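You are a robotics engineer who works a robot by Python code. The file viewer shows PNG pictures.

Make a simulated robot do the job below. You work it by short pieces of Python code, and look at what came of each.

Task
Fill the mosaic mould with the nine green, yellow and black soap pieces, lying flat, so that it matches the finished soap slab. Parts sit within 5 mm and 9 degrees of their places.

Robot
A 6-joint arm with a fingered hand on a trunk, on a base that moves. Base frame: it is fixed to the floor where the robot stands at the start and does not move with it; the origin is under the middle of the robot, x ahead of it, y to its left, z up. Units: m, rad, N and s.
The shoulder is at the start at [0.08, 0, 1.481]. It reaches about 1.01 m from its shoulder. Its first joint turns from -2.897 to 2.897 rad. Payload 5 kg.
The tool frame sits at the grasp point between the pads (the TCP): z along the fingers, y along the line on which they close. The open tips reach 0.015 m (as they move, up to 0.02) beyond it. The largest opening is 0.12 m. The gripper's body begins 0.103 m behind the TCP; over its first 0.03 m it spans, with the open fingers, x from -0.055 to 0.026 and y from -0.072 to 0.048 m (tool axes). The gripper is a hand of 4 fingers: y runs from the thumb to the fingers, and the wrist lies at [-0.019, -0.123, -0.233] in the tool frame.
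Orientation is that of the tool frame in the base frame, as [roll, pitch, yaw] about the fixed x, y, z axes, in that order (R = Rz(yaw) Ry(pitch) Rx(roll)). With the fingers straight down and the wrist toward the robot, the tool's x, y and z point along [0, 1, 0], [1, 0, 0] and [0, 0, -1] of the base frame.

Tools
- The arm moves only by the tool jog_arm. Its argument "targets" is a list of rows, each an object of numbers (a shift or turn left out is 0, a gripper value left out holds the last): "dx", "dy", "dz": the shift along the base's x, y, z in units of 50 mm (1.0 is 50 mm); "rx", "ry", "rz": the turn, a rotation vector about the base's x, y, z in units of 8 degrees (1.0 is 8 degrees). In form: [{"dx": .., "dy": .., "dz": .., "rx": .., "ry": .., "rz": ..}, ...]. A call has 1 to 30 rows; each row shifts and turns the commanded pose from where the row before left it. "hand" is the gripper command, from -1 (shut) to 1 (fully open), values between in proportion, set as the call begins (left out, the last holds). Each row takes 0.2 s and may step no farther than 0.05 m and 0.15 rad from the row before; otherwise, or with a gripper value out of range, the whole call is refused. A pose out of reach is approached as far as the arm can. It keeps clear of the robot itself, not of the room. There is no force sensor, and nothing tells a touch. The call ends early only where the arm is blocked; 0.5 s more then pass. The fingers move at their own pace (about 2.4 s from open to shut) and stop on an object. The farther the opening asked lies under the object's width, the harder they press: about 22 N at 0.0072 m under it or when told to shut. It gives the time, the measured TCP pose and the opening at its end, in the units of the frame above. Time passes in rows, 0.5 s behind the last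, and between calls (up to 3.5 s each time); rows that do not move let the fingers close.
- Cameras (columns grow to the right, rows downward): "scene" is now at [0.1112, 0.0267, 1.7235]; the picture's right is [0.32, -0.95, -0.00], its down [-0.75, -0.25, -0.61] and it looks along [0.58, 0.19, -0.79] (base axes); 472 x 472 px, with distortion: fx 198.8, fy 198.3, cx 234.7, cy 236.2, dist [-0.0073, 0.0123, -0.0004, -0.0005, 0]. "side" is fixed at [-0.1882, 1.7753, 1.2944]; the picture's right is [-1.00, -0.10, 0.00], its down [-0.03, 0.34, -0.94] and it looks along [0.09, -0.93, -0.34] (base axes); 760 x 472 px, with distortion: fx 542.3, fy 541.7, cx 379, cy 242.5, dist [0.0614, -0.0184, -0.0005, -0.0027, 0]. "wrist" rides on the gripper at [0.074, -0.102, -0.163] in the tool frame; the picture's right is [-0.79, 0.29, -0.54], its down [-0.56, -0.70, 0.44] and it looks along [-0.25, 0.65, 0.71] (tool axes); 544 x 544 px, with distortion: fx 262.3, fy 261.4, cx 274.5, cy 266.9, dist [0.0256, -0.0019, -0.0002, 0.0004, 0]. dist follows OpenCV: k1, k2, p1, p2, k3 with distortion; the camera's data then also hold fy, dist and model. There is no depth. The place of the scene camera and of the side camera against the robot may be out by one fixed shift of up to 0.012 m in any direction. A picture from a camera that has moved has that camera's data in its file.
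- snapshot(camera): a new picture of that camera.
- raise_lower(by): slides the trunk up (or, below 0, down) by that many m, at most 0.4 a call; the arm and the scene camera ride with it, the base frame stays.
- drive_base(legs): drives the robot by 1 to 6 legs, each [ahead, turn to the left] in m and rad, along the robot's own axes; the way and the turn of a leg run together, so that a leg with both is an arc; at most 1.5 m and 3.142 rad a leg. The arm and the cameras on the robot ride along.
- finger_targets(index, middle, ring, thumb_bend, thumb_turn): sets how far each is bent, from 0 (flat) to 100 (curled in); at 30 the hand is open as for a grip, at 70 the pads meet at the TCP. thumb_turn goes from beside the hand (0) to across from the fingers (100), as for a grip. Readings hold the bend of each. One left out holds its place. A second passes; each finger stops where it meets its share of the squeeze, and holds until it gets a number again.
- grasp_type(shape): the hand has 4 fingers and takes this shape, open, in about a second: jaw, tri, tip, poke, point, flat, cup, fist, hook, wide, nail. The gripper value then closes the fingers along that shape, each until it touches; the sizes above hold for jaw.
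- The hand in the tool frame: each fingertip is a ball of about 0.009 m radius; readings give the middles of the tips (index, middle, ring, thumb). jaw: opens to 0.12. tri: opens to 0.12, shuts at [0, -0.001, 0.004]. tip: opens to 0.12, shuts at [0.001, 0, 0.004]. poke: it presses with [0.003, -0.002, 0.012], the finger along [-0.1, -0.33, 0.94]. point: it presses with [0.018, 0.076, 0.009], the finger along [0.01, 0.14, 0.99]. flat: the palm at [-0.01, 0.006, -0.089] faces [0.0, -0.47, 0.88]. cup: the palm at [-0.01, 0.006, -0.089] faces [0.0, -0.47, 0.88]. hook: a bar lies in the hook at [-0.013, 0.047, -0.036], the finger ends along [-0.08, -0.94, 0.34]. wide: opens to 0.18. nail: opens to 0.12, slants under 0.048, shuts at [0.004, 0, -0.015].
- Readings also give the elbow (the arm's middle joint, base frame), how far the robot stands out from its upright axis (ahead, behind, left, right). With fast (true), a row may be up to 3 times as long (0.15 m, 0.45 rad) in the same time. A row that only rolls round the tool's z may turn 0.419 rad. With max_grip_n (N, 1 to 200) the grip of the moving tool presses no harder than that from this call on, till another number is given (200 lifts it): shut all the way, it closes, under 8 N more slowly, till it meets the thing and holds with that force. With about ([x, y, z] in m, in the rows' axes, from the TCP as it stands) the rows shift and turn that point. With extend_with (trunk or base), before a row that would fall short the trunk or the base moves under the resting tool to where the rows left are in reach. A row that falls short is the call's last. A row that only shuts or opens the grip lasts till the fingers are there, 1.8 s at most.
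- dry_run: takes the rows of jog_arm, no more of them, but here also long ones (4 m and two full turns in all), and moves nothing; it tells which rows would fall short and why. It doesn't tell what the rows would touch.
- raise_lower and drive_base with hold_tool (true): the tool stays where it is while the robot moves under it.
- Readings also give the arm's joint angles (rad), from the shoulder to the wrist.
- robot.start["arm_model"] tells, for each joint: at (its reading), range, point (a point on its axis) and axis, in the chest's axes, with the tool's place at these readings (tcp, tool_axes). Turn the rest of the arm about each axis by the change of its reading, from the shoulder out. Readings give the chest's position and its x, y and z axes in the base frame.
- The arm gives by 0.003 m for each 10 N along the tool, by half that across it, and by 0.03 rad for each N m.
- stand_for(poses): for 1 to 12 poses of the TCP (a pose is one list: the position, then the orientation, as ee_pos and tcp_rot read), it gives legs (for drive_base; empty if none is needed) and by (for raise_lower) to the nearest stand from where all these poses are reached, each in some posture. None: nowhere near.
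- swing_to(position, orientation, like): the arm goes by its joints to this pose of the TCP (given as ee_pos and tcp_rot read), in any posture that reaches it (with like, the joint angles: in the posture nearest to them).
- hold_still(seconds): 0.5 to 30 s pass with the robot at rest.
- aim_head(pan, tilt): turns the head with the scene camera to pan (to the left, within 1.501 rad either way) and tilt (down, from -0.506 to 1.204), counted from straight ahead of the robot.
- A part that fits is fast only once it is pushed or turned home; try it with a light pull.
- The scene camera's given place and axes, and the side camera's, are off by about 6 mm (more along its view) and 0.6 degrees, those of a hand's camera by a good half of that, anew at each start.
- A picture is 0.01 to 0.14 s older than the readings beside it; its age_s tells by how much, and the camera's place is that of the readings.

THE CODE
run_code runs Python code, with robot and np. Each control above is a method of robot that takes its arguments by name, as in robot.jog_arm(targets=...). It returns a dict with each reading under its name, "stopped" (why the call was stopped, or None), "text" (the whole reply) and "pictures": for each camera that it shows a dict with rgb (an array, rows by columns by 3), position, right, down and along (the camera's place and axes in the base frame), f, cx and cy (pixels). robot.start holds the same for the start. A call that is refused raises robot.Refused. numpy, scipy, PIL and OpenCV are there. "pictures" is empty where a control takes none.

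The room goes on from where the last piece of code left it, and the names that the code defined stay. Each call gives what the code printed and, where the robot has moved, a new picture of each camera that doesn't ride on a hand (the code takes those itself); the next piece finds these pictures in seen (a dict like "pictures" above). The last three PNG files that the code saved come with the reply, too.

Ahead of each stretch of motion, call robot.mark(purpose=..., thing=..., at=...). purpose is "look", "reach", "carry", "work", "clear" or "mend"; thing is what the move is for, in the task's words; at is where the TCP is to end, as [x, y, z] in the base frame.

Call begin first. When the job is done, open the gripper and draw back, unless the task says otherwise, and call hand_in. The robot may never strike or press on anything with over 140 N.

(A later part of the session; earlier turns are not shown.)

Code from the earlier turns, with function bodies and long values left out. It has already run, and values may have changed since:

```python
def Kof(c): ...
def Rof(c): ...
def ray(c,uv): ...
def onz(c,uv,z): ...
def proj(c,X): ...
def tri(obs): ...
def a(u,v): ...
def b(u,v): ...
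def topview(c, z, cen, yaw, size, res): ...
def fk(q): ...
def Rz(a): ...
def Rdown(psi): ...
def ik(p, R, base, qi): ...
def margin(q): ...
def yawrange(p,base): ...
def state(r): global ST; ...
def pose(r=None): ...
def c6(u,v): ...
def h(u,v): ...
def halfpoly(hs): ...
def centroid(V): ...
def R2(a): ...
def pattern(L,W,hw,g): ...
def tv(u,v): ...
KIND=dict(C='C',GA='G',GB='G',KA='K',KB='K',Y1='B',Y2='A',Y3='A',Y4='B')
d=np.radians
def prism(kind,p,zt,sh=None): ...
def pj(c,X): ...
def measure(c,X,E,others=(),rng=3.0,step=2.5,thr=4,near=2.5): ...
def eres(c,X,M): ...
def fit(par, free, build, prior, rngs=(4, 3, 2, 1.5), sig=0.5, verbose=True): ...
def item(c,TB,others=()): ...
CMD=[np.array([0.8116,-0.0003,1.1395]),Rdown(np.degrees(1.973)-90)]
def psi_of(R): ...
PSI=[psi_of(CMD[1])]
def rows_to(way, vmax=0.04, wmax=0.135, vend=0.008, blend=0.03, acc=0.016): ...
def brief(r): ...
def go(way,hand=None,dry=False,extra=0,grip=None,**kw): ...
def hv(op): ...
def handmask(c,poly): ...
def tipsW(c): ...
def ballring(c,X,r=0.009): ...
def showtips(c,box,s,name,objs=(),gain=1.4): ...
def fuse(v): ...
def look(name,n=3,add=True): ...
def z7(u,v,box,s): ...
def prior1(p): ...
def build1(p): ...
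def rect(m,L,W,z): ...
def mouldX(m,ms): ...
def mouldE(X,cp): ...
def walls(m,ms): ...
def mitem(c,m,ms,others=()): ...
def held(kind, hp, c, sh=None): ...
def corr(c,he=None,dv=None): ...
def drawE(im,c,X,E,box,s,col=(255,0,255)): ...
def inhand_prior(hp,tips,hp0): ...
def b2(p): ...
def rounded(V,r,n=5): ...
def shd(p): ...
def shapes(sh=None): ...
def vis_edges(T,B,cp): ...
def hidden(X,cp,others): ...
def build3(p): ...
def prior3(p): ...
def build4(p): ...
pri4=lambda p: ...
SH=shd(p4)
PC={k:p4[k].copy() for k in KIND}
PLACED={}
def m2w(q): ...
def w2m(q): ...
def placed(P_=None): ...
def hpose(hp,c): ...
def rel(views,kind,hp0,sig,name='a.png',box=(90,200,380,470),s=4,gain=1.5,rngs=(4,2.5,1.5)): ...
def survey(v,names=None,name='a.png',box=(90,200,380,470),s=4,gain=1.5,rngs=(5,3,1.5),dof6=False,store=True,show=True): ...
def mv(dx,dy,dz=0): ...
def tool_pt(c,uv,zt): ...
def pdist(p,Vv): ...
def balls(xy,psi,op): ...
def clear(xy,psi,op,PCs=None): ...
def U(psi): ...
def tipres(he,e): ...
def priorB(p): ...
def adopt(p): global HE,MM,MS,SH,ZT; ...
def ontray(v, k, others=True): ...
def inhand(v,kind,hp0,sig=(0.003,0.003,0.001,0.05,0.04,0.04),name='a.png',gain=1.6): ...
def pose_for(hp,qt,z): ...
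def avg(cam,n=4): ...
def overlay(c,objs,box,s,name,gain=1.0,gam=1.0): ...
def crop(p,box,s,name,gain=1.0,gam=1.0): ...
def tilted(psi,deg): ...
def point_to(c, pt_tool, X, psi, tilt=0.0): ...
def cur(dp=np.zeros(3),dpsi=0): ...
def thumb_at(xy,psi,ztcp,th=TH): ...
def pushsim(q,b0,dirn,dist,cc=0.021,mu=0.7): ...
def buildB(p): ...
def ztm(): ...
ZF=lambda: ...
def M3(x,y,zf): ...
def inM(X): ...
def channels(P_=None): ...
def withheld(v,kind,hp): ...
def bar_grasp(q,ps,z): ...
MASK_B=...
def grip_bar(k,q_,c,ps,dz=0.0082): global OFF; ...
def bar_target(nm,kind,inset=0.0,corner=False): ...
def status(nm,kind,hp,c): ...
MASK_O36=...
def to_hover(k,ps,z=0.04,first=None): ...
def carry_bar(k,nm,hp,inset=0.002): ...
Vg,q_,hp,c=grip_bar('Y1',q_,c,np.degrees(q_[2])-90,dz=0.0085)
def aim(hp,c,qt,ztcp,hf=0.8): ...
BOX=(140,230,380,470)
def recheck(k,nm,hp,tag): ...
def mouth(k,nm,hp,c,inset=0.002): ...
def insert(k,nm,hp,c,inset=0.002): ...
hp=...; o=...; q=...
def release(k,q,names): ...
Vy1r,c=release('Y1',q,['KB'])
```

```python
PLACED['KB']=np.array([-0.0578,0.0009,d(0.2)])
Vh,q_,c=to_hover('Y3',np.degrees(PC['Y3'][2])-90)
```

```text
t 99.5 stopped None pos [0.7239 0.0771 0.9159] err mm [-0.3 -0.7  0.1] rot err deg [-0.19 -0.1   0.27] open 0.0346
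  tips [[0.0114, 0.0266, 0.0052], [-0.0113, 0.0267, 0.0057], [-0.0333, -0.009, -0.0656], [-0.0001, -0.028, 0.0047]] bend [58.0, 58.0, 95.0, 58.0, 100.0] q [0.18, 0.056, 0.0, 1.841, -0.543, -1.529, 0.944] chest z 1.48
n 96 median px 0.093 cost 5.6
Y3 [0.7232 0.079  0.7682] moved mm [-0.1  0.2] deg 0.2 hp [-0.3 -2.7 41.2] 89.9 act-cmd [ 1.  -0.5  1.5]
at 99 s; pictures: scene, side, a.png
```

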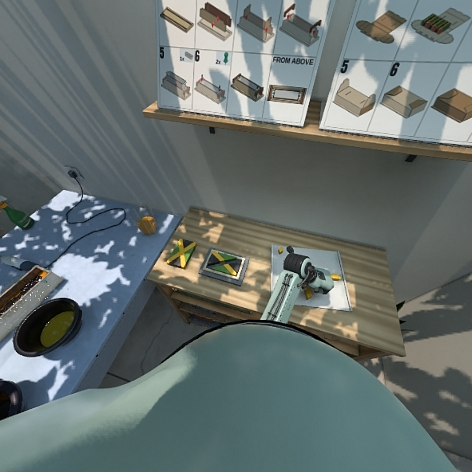

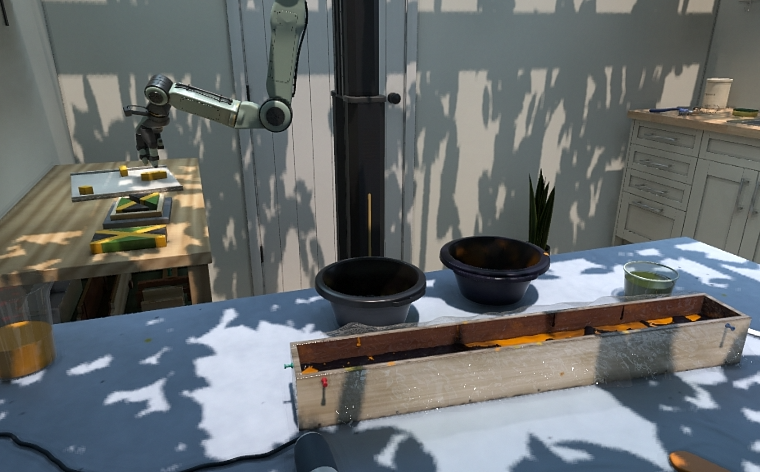

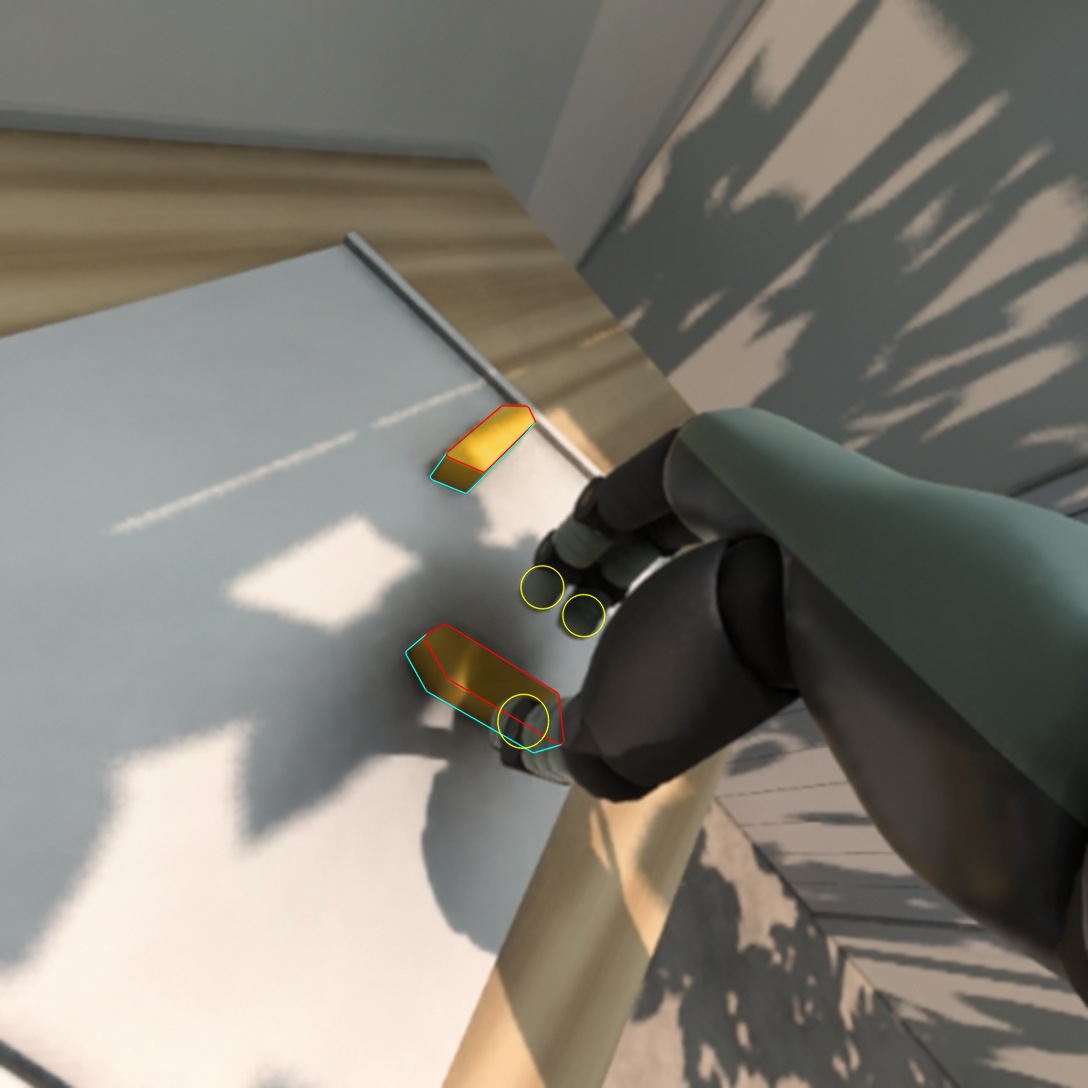

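```python
Vg,q_,hp,c=grip_bar('Y3',q_,c,np.degrees(q_[2])-90,dz=0.0088)
assert 0.013<ST['opening']<0.022 and np.abs(hp[:2]).max()<0.004
def nb_gap(k,q):
    A=shapes()[KIND[k]]['V']@R2(q[2]).T+q[:2];o={}
    for j,qq in PLACED.items():
        if j==k:continue
        B=shapes()[KIND[j]]['V']@R2(qq[2]).T+qq[:2];g_=min(min(pdist(x,B) for x in A),min(pdist(x,A) for x in B))
        if g_<0.005:o[j]=round(g_*1000,1)
    return o
print(nb_gap('Y3',bar_target('near-left','A',0.002)))
V,hp,q,c=carry_bar('Y3','near-left',hp)
```

```text
t 100.3 stopped None pos [0.7237 0.077  0.8842] err mm [ 0.2 -1.3  0.2] rot err deg [-0.31 -0.14  0.1 ] open 0.0346
  tips [[0.0114, 0.0266, 0.0052], [-0.0113, 0.0267, 0.0057], [-0.0333, -0.009, -0.0656], [-0.0001, -0.028, 0.0047]] bend [58.0, 58.0, 95.0, 58.0, 100.0] q [0.176, 0.042, 0.0, 1.761, -0.548, -1.452, 0.993] chest z 1.48
t 102.0 stopped None pos [0.7237 0.0771 0.8846] err mm [ 0.2 -1.2  0.6] rot err deg [-0.27 -0.18  0.1 ] open 0.0167
  tips [[0.0111, 0.0165, 0.0048], [-0.0107, 0.0162, 0.0042], [-0.0331, -0.0092, -0.072], [-0.0014, -0.0197, 0.003]] bend [65.0, 65.0, 99.0, 64.0, 100.0] q [0.176, 0.042, 0.0, 1.763, -0.548, -1.45, 0.995] chest z 1.48
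n 96 median px 0.125 cost 5.1
Y3 [0.7234 0.0779 0.8086] moved mm [ 0.2 -1.1] deg 2.3 hp [-0.7 -1.   8.8] 92.2 act-cmd [ 1.1 -0.6  0.9]
{'KB': np.float64(1.8), 'GA': np.float64(1.8), 'Y4': np.float64(3.5), 'Y1': np.float64(2.7)}
[0.5428 0.4711 0.9227] 52.31622463026946
t 106.0 stopped None pos [0.5433 0.4716 0.9225] err mm [ 0.9  0.9 -0.5] rot err deg [-0.14 -0.04  0.29] open 0.0168
  tips [[0.0111, 0.0165, 0.0048], [-0.0107, 0.0162, 0.0042], [-0.0331, -0.0047, -0.0776], [0.0001, -0.0193, 0.0033]] bend [65.0, 65.0, 100.0, 64.0, 100.0] q [-0.478, 0.035, 0.0, 1.887, 0.021, -1.279, -0.037] chest z 1.48
n 773 median px 0.145 cost 38.2
hp mm [-0.3 -0.9  8.6] deg [92.6  0.7 -0.3] sd [0.3 0.5 0.7] [0.9 0.9 1.2] dv [ 0.5  0.   0.4 -2.2 -0.5 -1.3]
in mould frame mm [-39.85 -23.49] yaw -147.86 bottom over floor 29.3 30.2 act-cmd [ 1.2  0.2 -0.1]
tips in mould frame [array([-58.4, -13.9,  47. ]), array([-39.3,  -3.5,  47.7]), array([-31.2, -39.7,  48.7])] (z: ball bottom over floor)
gap to green 1.6, to black 1.5, to end wall 1.8, to long wall 1.7, bottom over floor 27.5
at 106 s; pictures: scene, side, b.png, a.png
```

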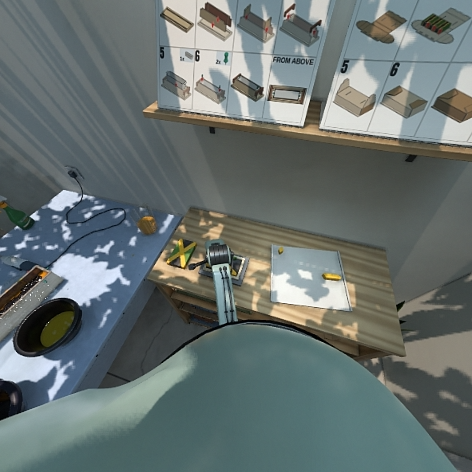

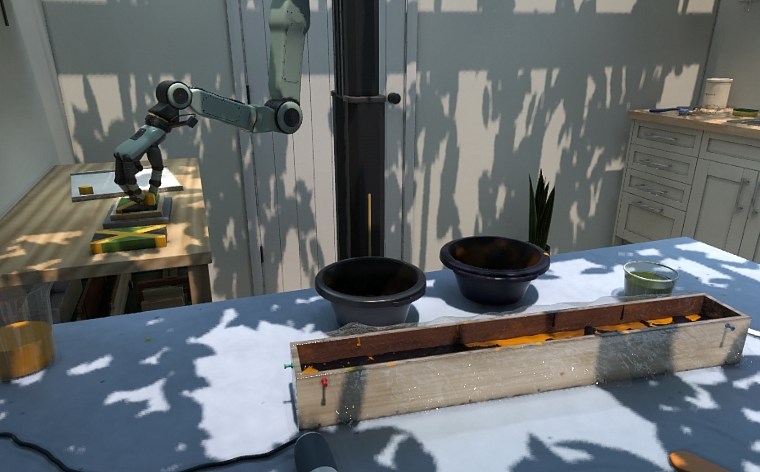

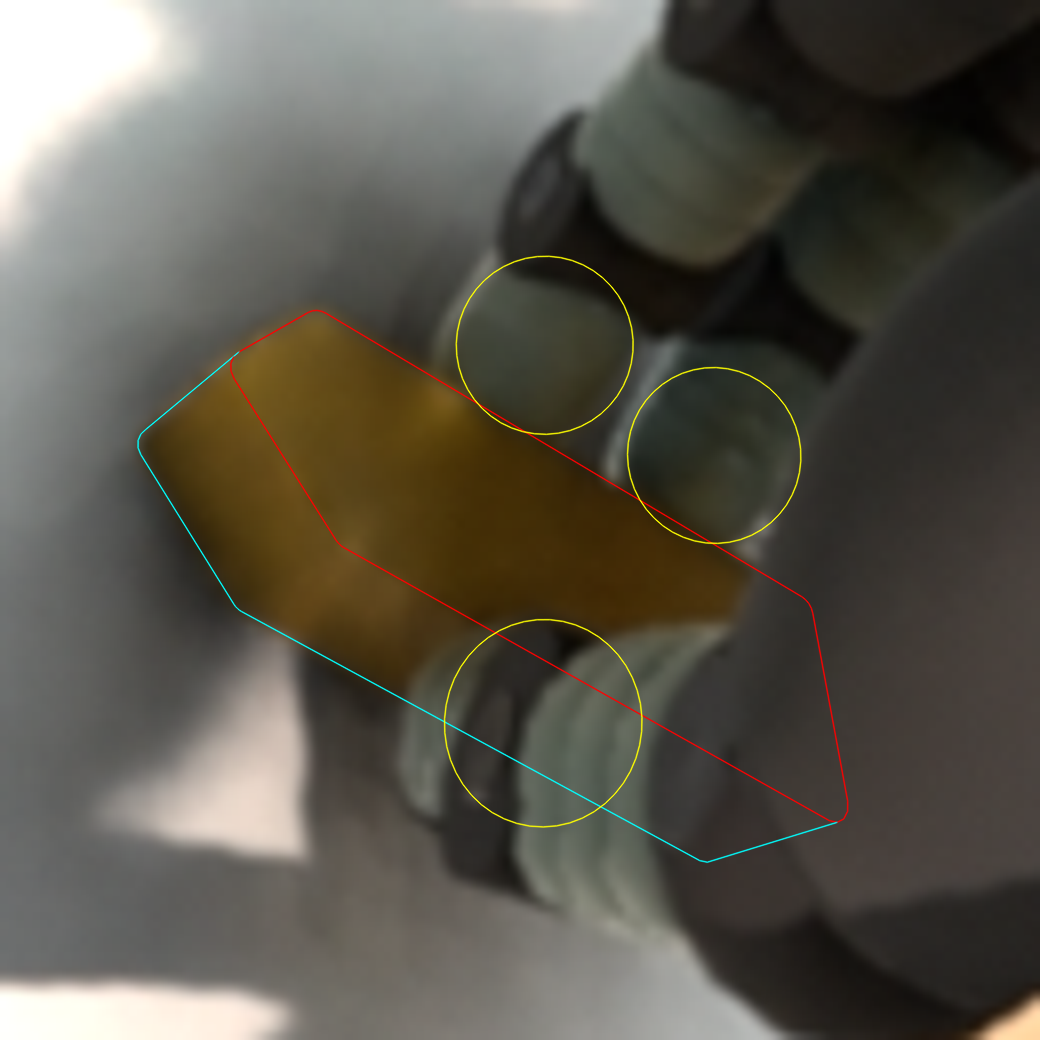

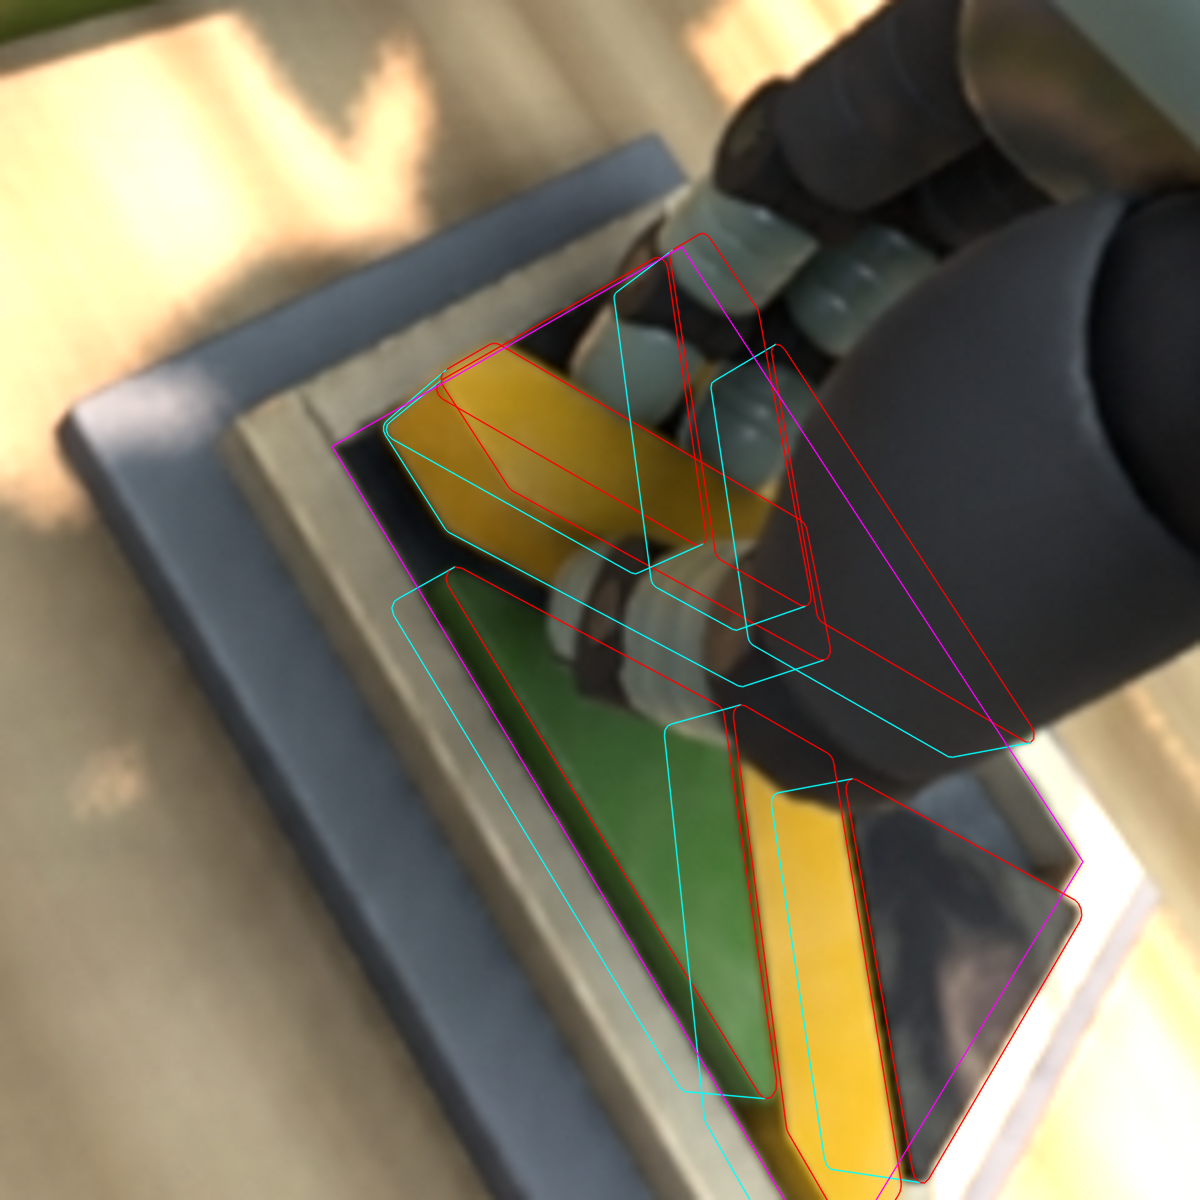

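```python
V,hp,q,c,o=insert('Y3','near-left',hp,c,0.0018)
if o[4]<13.3 and min(o[:4])>0.2: Vy3r,c=release('Y3',q,[])
```

```text
t 107.3 stopped None pos [0.5422 0.4705 0.9071] err mm [ 0.5 -0.5 -0.5] rot err deg [-0.28  0.07 -0.02] open 0.0168
  tips [[0.0111, 0.0165, 0.0048], [-0.0107, 0.0162, 0.0042], [-0.0331, -0.0047, -0.0776], [0.0001, -0.0193, 0.0033]] bend [65.0, 65.0, 100.0, 64.0, 100.0] q [-0.487, 0.024, 0.0, 1.854, 0.005, -1.234, -0.01] chest z 1.48
n 774 median px 0.146 cost 38.8
hp mm [-0.3 -0.9  8.6] deg [92.6  0.7 -0.3] sd [0.3 0.3 0.5] [0.7 0.9 0.7] dv [ 0.3  1.   0.5 -1.8 -1.1  2.8]
in mould frame mm [-41.   -24.93] yaw -148.68 bottom over floor 14.1 15.0 act-cmd [0.1 0.3 0. ]
tips in mould frame [array([-59.4, -15.1,  31.7]), array([-40.1,  -4.9,  32.4]), array([-32.6, -41.2,  33.4])] (z: ball bottom over floor)
gap to green 1.1, to black 2.4, to end wall 0.6, to long wall 0.6, bottom over floor 12.3
t 108.8 stopped None pos [0.5421 0.4704 0.9072] err mm [ 0.4 -0.6 -0.4] rot err deg [-0.12  0.09 -0.02] open 0.0357
  tips [[0.0108, 0.0284, 0.0048], [-0.0104, 0.027, 0.0049], [-0.0325, -0.0079, -0.0659], [-0.0001, -0.028, 0.0043]] bend [57.0, 58.0, 95.0, 58.0, 100.0] q [-0.487, 0.023, 0.0, 1.855, 0.005, -1.234, -0.01] chest z 1.48
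n 773 median px 0.14 cost 39.9
Y3 [-39.64 -23.93] -149.12 ('dz', np.float64(0.4), 'tilt', array([1.1, 0.2])) sd [0.76 2.63] 3.14
n 774 median px 0.146 cost 39.9
Y3 [-39.79 -23.7 ] -148.79  sd [0.36 0.24] 0.49
far-left play mm 2.4 mid 0.6
near-left play mm 3.6 mid -0.3
far-right play mm 2.8 mid 0.2
near-right play mm 3.1 mid 0.1
at 109 s; pictures: scene, side, a.png, b.png
```

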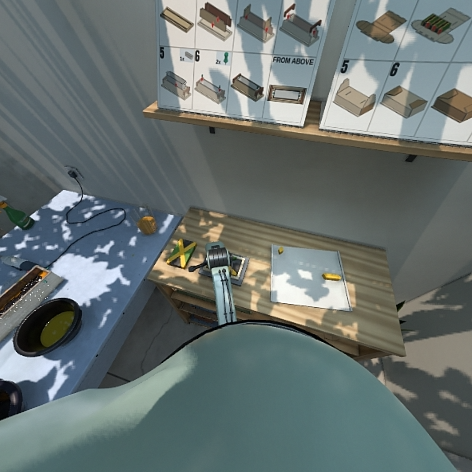

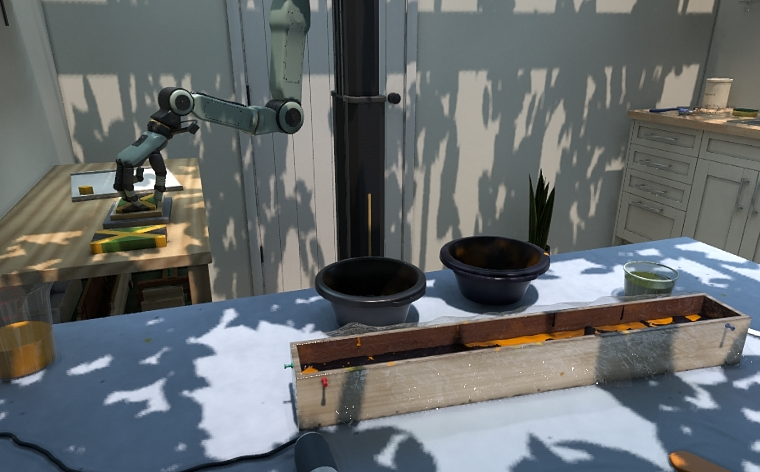

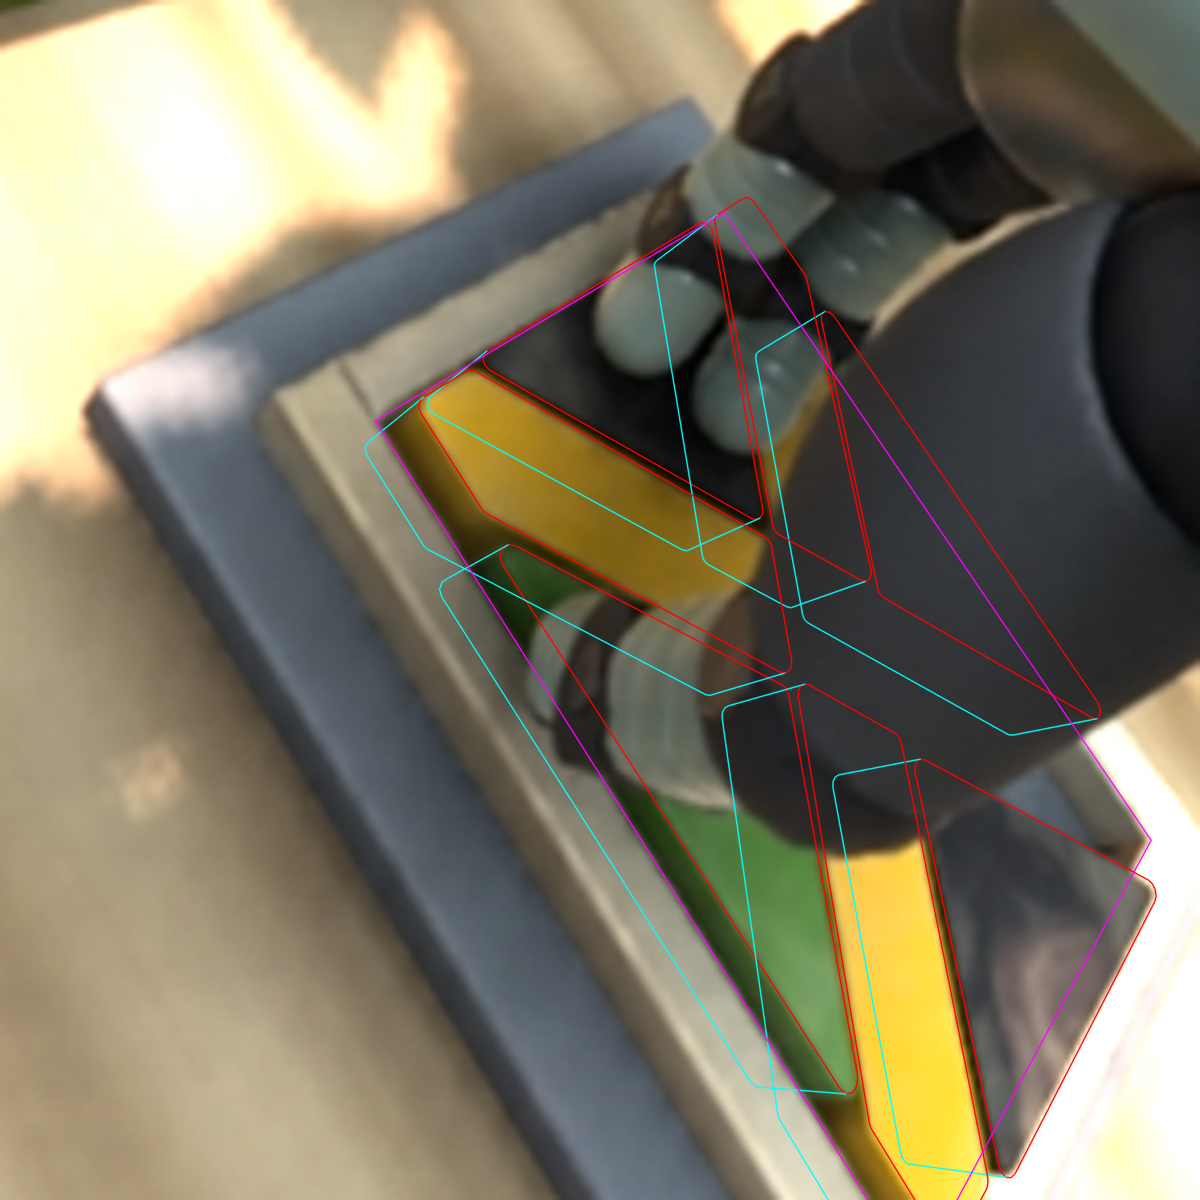

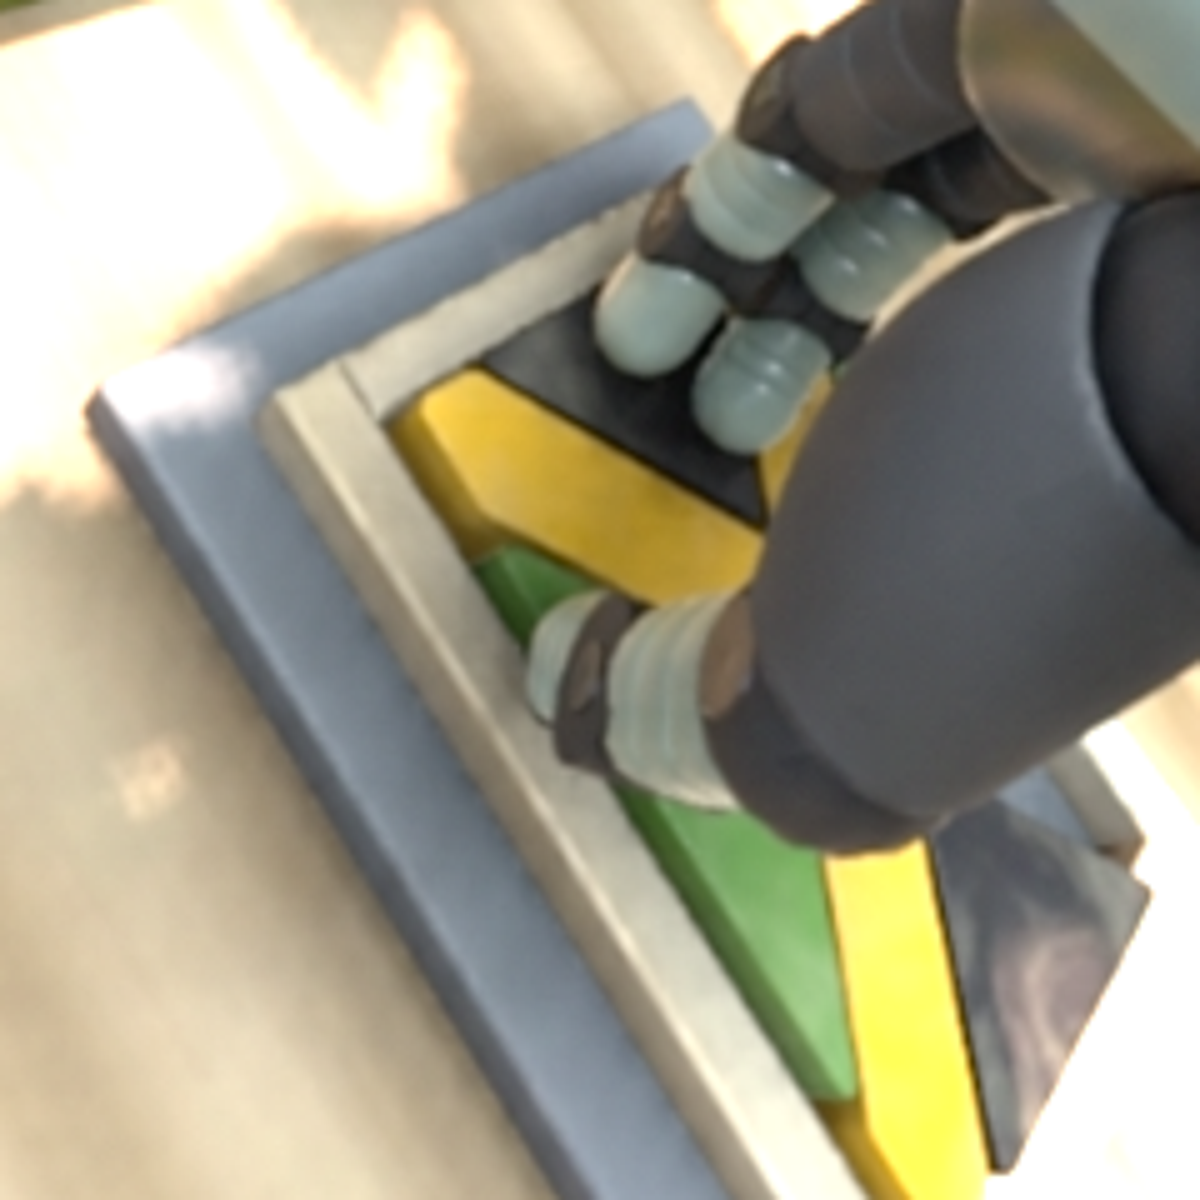

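```python
print(nb_gap('Y2',bar_target('far-right','A',0.002)))
Vh,q_,c=to_hover('Y2',np.degrees(PC['Y2'][2])+90)
```

```text
{'GB': np.float64(1.4), 'KA': np.float64(1.4), 'Y4': np.float64(1.3)}
t 112.9 stopped None pos [0.8554 0.0256 0.9157] err mm [-0.  -1.4  0.5] rot err deg [-0.18  0.06 -0.06] open 0.0351
  tips [[0.011, 0.0272, 0.0045], [-0.0104, 0.027, 0.0049], [-0.0325, -0.0079, -0.0659], [-0.0001, -0.028, 0.0043]] bend [58.0, 58.0, 95.0, 58.0, 100.0] q [0.632, 0.412, 0.0, 1.347, 0.468, -1.314, -0.836] chest z 1.48
n 114 median px 0.067 cost 2.0
Y2 [ 0.8551  0.0264 -0.9799] moved mm [0.1 0.1] deg 0.1 hp [ 0.5  0.4 39.7] -90.0 act-cmd [-0.3 -1.1  0.7]
at 113 s; pictures: scene, side, a.png
```

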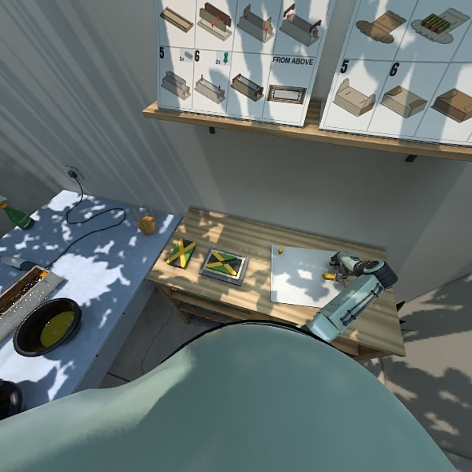

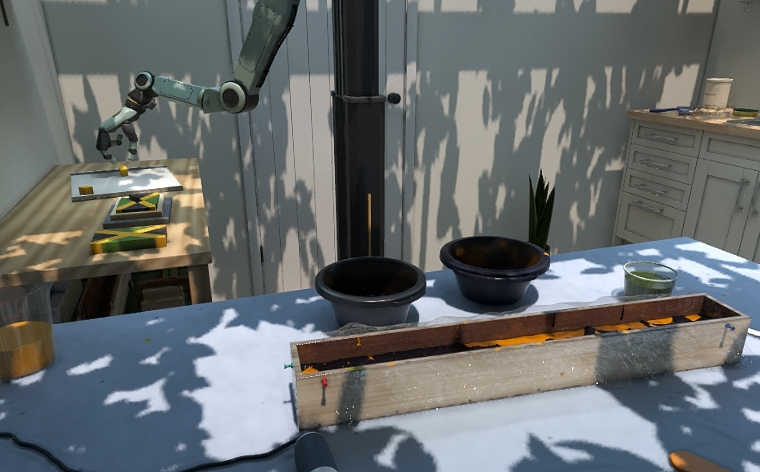

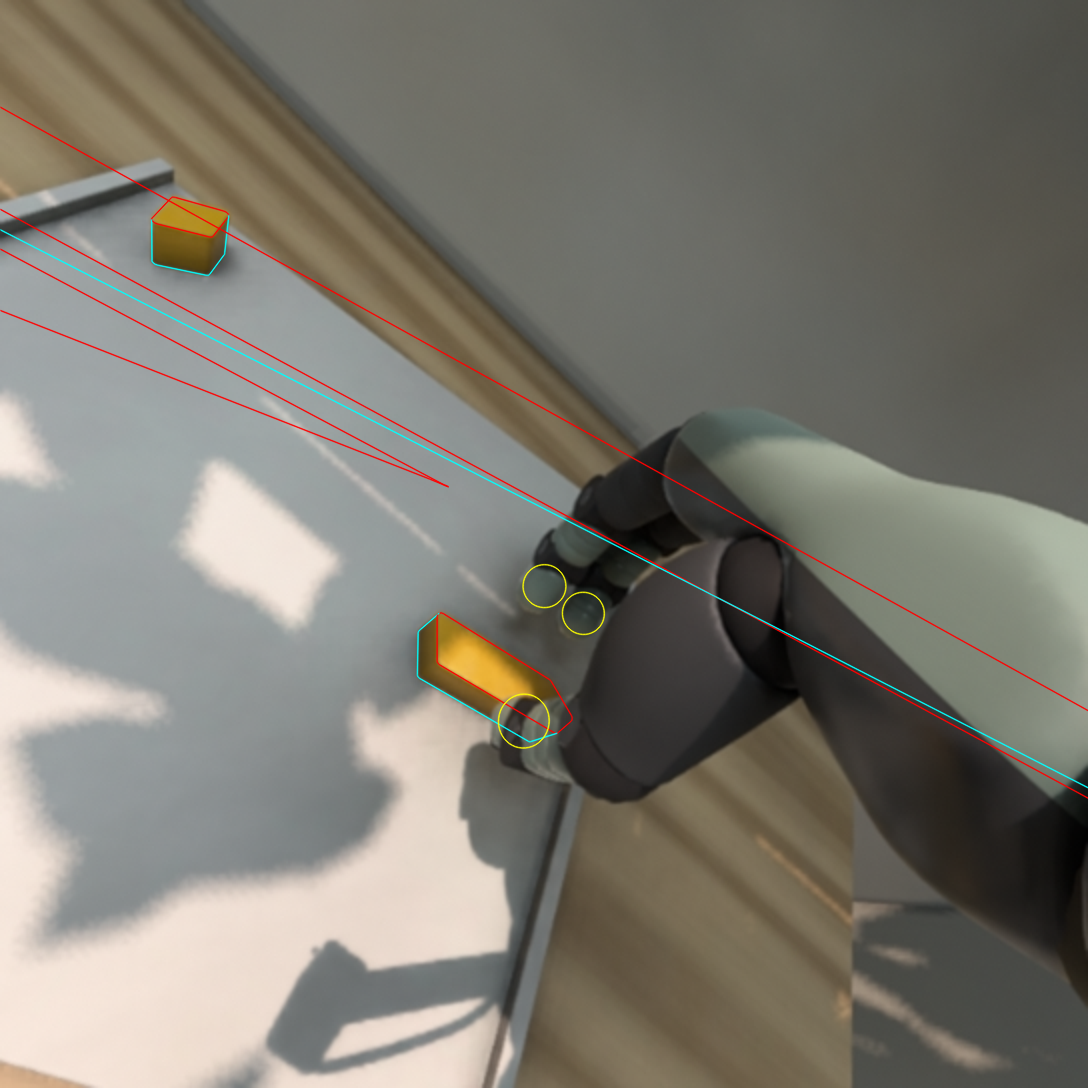

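```python
Vg,q_,hp,c=grip_bar('Y2',q_,c,np.degrees(q_[2])+90,dz=0.0088)
assert 0.013<ST['opening']<0.022 and np.abs(hp[:2]).max()<0.004
V,hp,q,c=carry_bar('Y2','far-right',hp);Vy2h=V
BOX=(100,170,340,410)
```

```text
t 113.8 stopped None pos [0.8556 0.0278 0.8841] err mm [-0.2  0.3 -0. ] rot err deg [-0.24  0.16 -0.15] open 0.0351
  tips [[0.011, 0.0272, 0.0045], [-0.0104, 0.027, 0.0049], [-0.0325, -0.0079, -0.0659], [-0.0001, -0.028, 0.0043]] bend [58.0, 58.0, 95.0, 58.0, 100.0] q [0.628, 0.408, 0.0, 1.26, 0.48, -1.234, -0.876] chest z 1.48
t 115.5 stopped None pos [0.8558 0.0278 0.8843] err mm [-0.   0.3  0.2] rot err deg [-0.27 -0.   -0.15] open 0.0177
  tips [[0.0117, 0.0168, 0.0047], [-0.011, 0.0174, 0.0036], [-0.033, -0.0079, -0.0719], [0.0005, -0.0193, 0.0034]] bend [65.0, 65.0, 99.0, 64.0, 100.0] q [0.628, 0.408, 0.0, 1.262, 0.48, -1.232, -0.876] chest z 1.48
n 115 median px 0.11 cost 3.6
Y2 [ 0.8546  0.0266 -0.9842] moved mm [-0.5  0.2] deg -0.2 hp [-0.9 -1.   8.4] -90.2 act-cmd [-0.9  0.4  0.4]
[0.6184 0.4168 0.9223] 54.68073401663398
t 119.3 stopped None pos [0.6167 0.4172 0.9227] err mm [-1.3  0.8  0.1] rot err deg [-0.01 -0.06 -0.24] open 0.0177
  tips [[0.0117, 0.0168, 0.0047], [-0.011, 0.0174, 0.0036], [-0.0334, -0.0049, -0.0782], [0.0005, -0.0193, 0.0034]] bend [65.0, 65.0, 100.0, 64.0, 100.0] q [-0.239, 0.077, 0.0, 1.838, 0.19, -1.297, -0.304] chest z 1.48
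n 1168 median px 0.155 cost 56.0
hp mm [-0.8 -1.   8.2] deg [-90.1   0.9   0.7] sd [0.3 0.5 0.7] [0.8 0.9 0.9] dv [ 0.1  0.2  0.2 -3.  -0.7  1.1]
in mould frame mm [38.96 23.32] yaw 31.4 bottom over floor 29.8 30.6 act-cmd [-0.9  0.6  0.3]
tips in mould frame [array([19. , 32. , 47.2]), array([38.1, 44.4, 48.3]), array([47.4,  7. , 48.6])] (z: ball bottom over floor)
gap to green 2.4, to black 0.4, to end wall 2.2, to long wall 2.9, bottom over floor 28.0
at 119 s; pictures: scene, side, b.png, a.png
```

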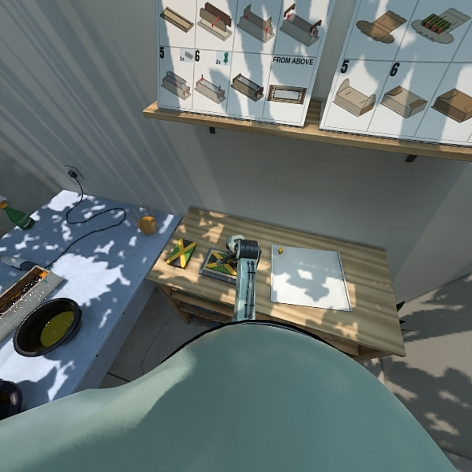

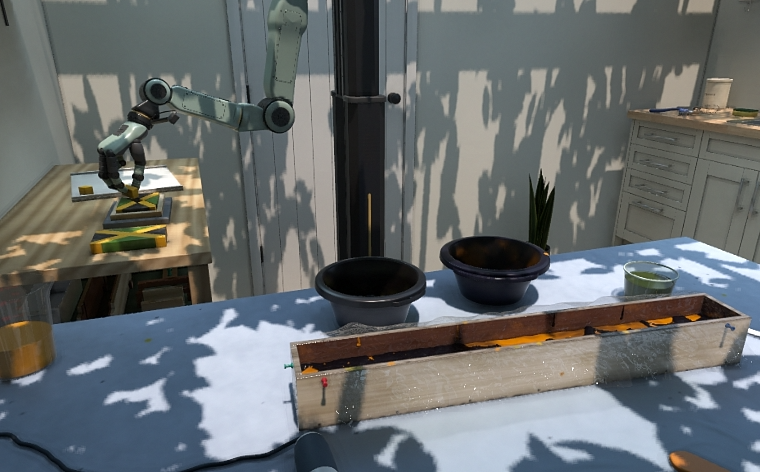

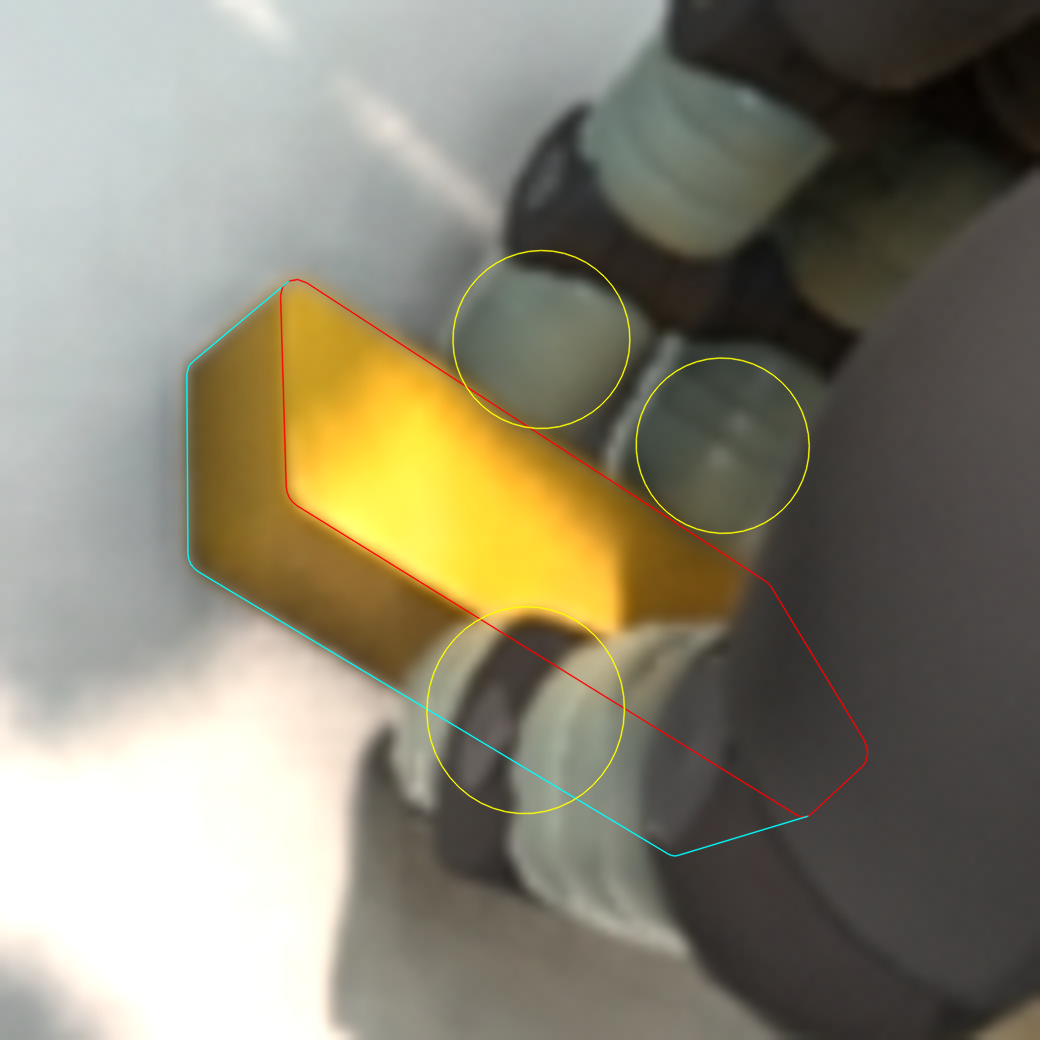

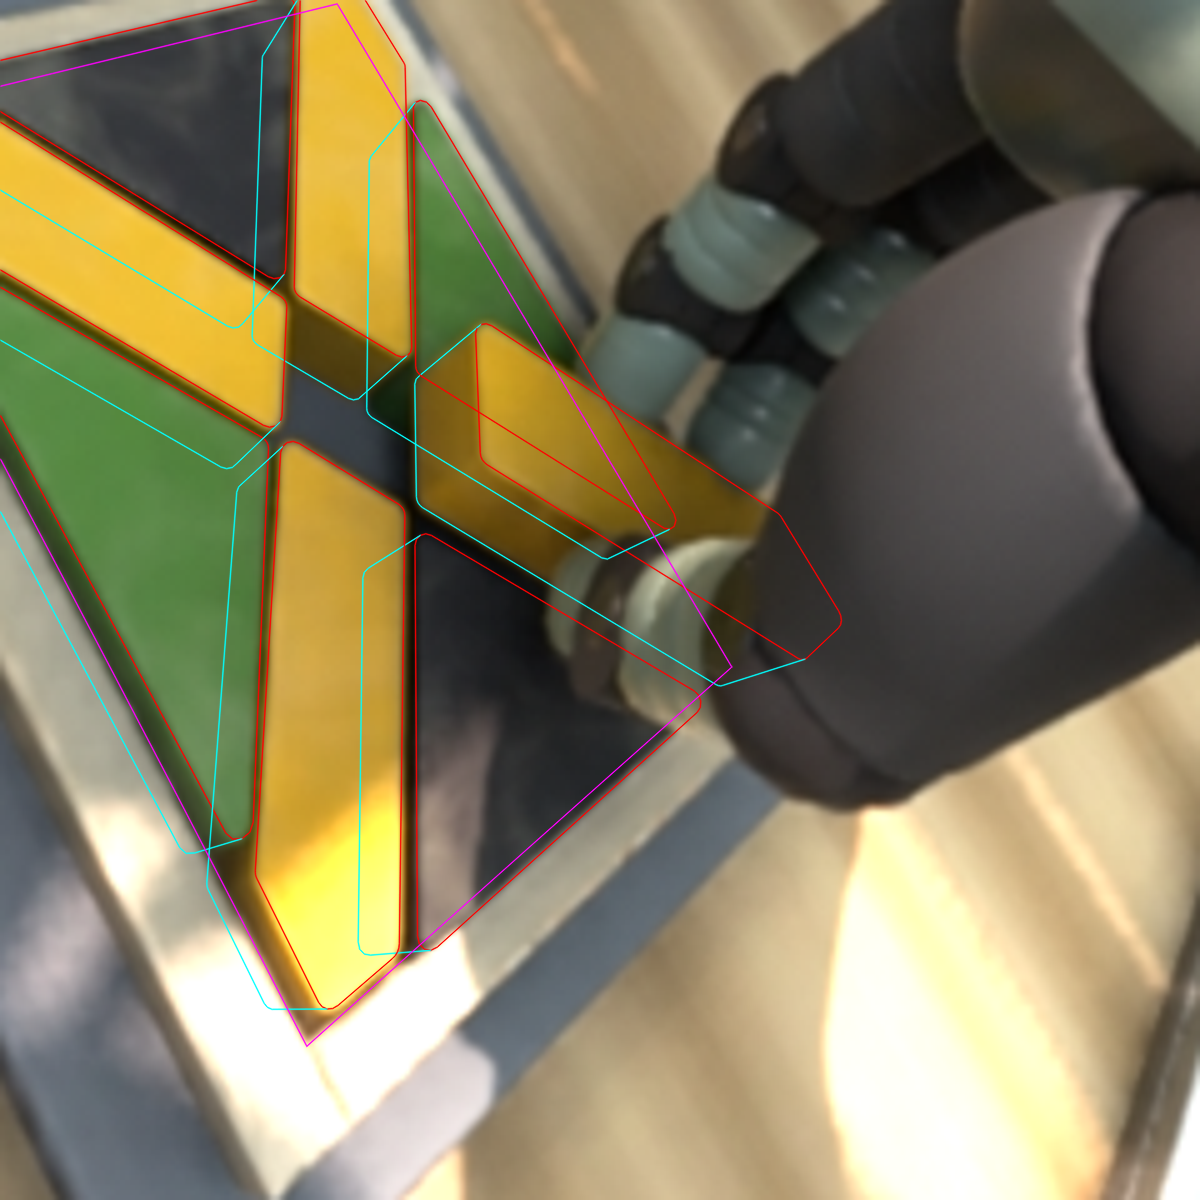

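```python
w_=withheld(Vy2h,'A',hp);survey(w_,['Y1','Y3','Y4','KA','GA','GB'],show=False,rngs=(1.5,1.2));channels()
print(nb_gap('Y2',bar_target('far-right','A',0.0017)))
V,hp,q,c,o=mouth('Y2','far-right',hp,c,0.0017)
g_=nb_gap('Y2',q);print(g_)
if min(o[:2])>0.45 and min(g_.values())>0.4:
    V,hp,q,c,o=insert('Y2','far-right',hp,c,0.0017)
    if o[4]<13.6 and min(o[:4])>0.2: Vy2r,c=release('Y2',q,[])
```

```text
n 1051 median px 0.123 cost 33.4
Y1 [-40.69  25.27] 149.58  sd [0.33 0.2 ] 0.58
Y3 [-39.66 -23.72] -149.07  sd [0.21 0.12] 0.26
Y4 [ 38.39 -24.21] -32.51  sd [0.2  0.13] 0.25
KA [57.52  0.44] 179.84  sd [0.19 0.19] 0.42
GA [ -0.37 -35.51] 90.16  sd [0.22 0.08] 0.16
GB [ 0.02 35.56] -89.98  sd [1.77 0.32] 0.78
far-left play mm 2.4 mid 0.6
near-left play mm 3.6 mid -0.3
far-right play mm 2.6 mid 0.5
near-right play mm 3.4 mid 0.1
{'GB': np.float64(1.3), 'KA': np.float64(1.3), 'Y4': np.float64(1.6)}
t 120.1 stopped None pos [0.6181 0.4167 0.9182] err mm [-2.1  0.3  0.2] rot err deg [-0.01 -0.06 -0.26] open 0.0182
  tips [[0.0112, 0.0157, 0.0049], [-0.011, 0.0174, 0.0036], [-0.0334, -0.0049, -0.0782], [0.0005, -0.0193, 0.0034]] bend [65.0, 65.0, 100.0, 63.0, 100.0] q [-0.234, 0.077, 0.0, 1.82, 0.195, -1.281, -0.311] chest z 1.48
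n 1192 median px 0.119 cost 48.3
hp mm [-0.7 -1.   8.1] deg [-90.    1.    0.8] sd [0.2 0.3 0.5] [0.6 0.8 0.6] dv [ 0.5  0.3  0.  -1.1  0.7  0.7]
in mould frame mm [40.   25.43] yaw 31.44 bottom over floor 25.3 26.3 act-cmd [-0.6  0.5  0.5]
tips in mould frame [array([21.1, 33.5, 42.5]), array([39.1, 46.5, 43.9]), array([48.5,  9.2, 44.1])] (z: ball bottom over floor)
gap to green 1.3, to black 1.3, to end wall 1.2, to long wall 0.9, bottom over floor 23.5
{'GB': np.float64(0.9), 'KA': np.float64(1.7), 'Y4': np.float64(2.2)}
t 121.2 stopped None pos [0.6182 0.4163 0.9087] err mm [-1.8 -0.2  1.6] rot err deg [-0.01 -0.06 -0.25] open 0.0186
  tips [[0.0112, 0.0157, 0.0049], [-0.011, 0.0174, 0.0036], [-0.0334, -0.0049, -0.0782], [0.0005, -0.0193, 0.0034]] bend [65.0, 65.0, 100.0, 63.0, 100.0] q [-0.236, 0.072, 0.0, 1.798, 0.195, -1.253, -0.316] chest z 1.48
n 1206 median px 0.124 cost 50.6
hp mm [-1.1 -1.3  8.1] deg [-89.5   0.8   0.6] sd [0.3 0.3 0.5] [0.6 1.  0.7] dv [-0.1  0.5 -0.8 -1.5  1.1  1.1]
in mould frame mm [40.35 25.09] yaw 32.0 bottom over floor 15.1 15.9 act-cmd [-0.7  0.3  1.1]
tips in mould frame [array([21. , 33.1, 32.2]), array([39.1, 46.2, 33.6]), array([48.4,  8.9, 33.8])] (z: ball bottom over floor)
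gap to green 1.5, to black 0.6, to end wall 1.0, to long wall 0.8, bottom over floor 13.3
t 122.7 stopped None pos [0.618  0.4162 0.9086] err mm [-2.  -0.3  1.5] rot err deg [-0.01 -0.06 -0.25] open 0.036
  tips [[0.0102, 0.0268, 0.0045], [-0.0111, 0.0276, 0.0045], [-0.0331, -0.0076, -0.0674], [-0.0011, -0.0283, 0.0033]] bend [58.0, 58.0, 96.0, 57.0, 100.0] q [-0.236, 0.072, 0.0, 1.798, 0.195, -1.253, -0.316] chest z 1.48
n 1227 median px 0.126 cost 52.2
Y2 [40.29 24.39] 32.22 ('dz', np.float64(0.1), 'tilt', array([1.1, 0.4])) sd [0.5  2.17] 1.08
n 1222 median px 0.125 cost 51.9
Y2 [40.14 24.52] 32.37  sd [0.25 0.21] 0.54
far-left play mm 2.4 mid 0.6
near-left play mm 3.6 mid -0.3
far-right play mm 2.6 mid 0.5
near-right play mm 3.4 mid 0.1
at 123 s; pictures: scene, side, a.png, b.png
```

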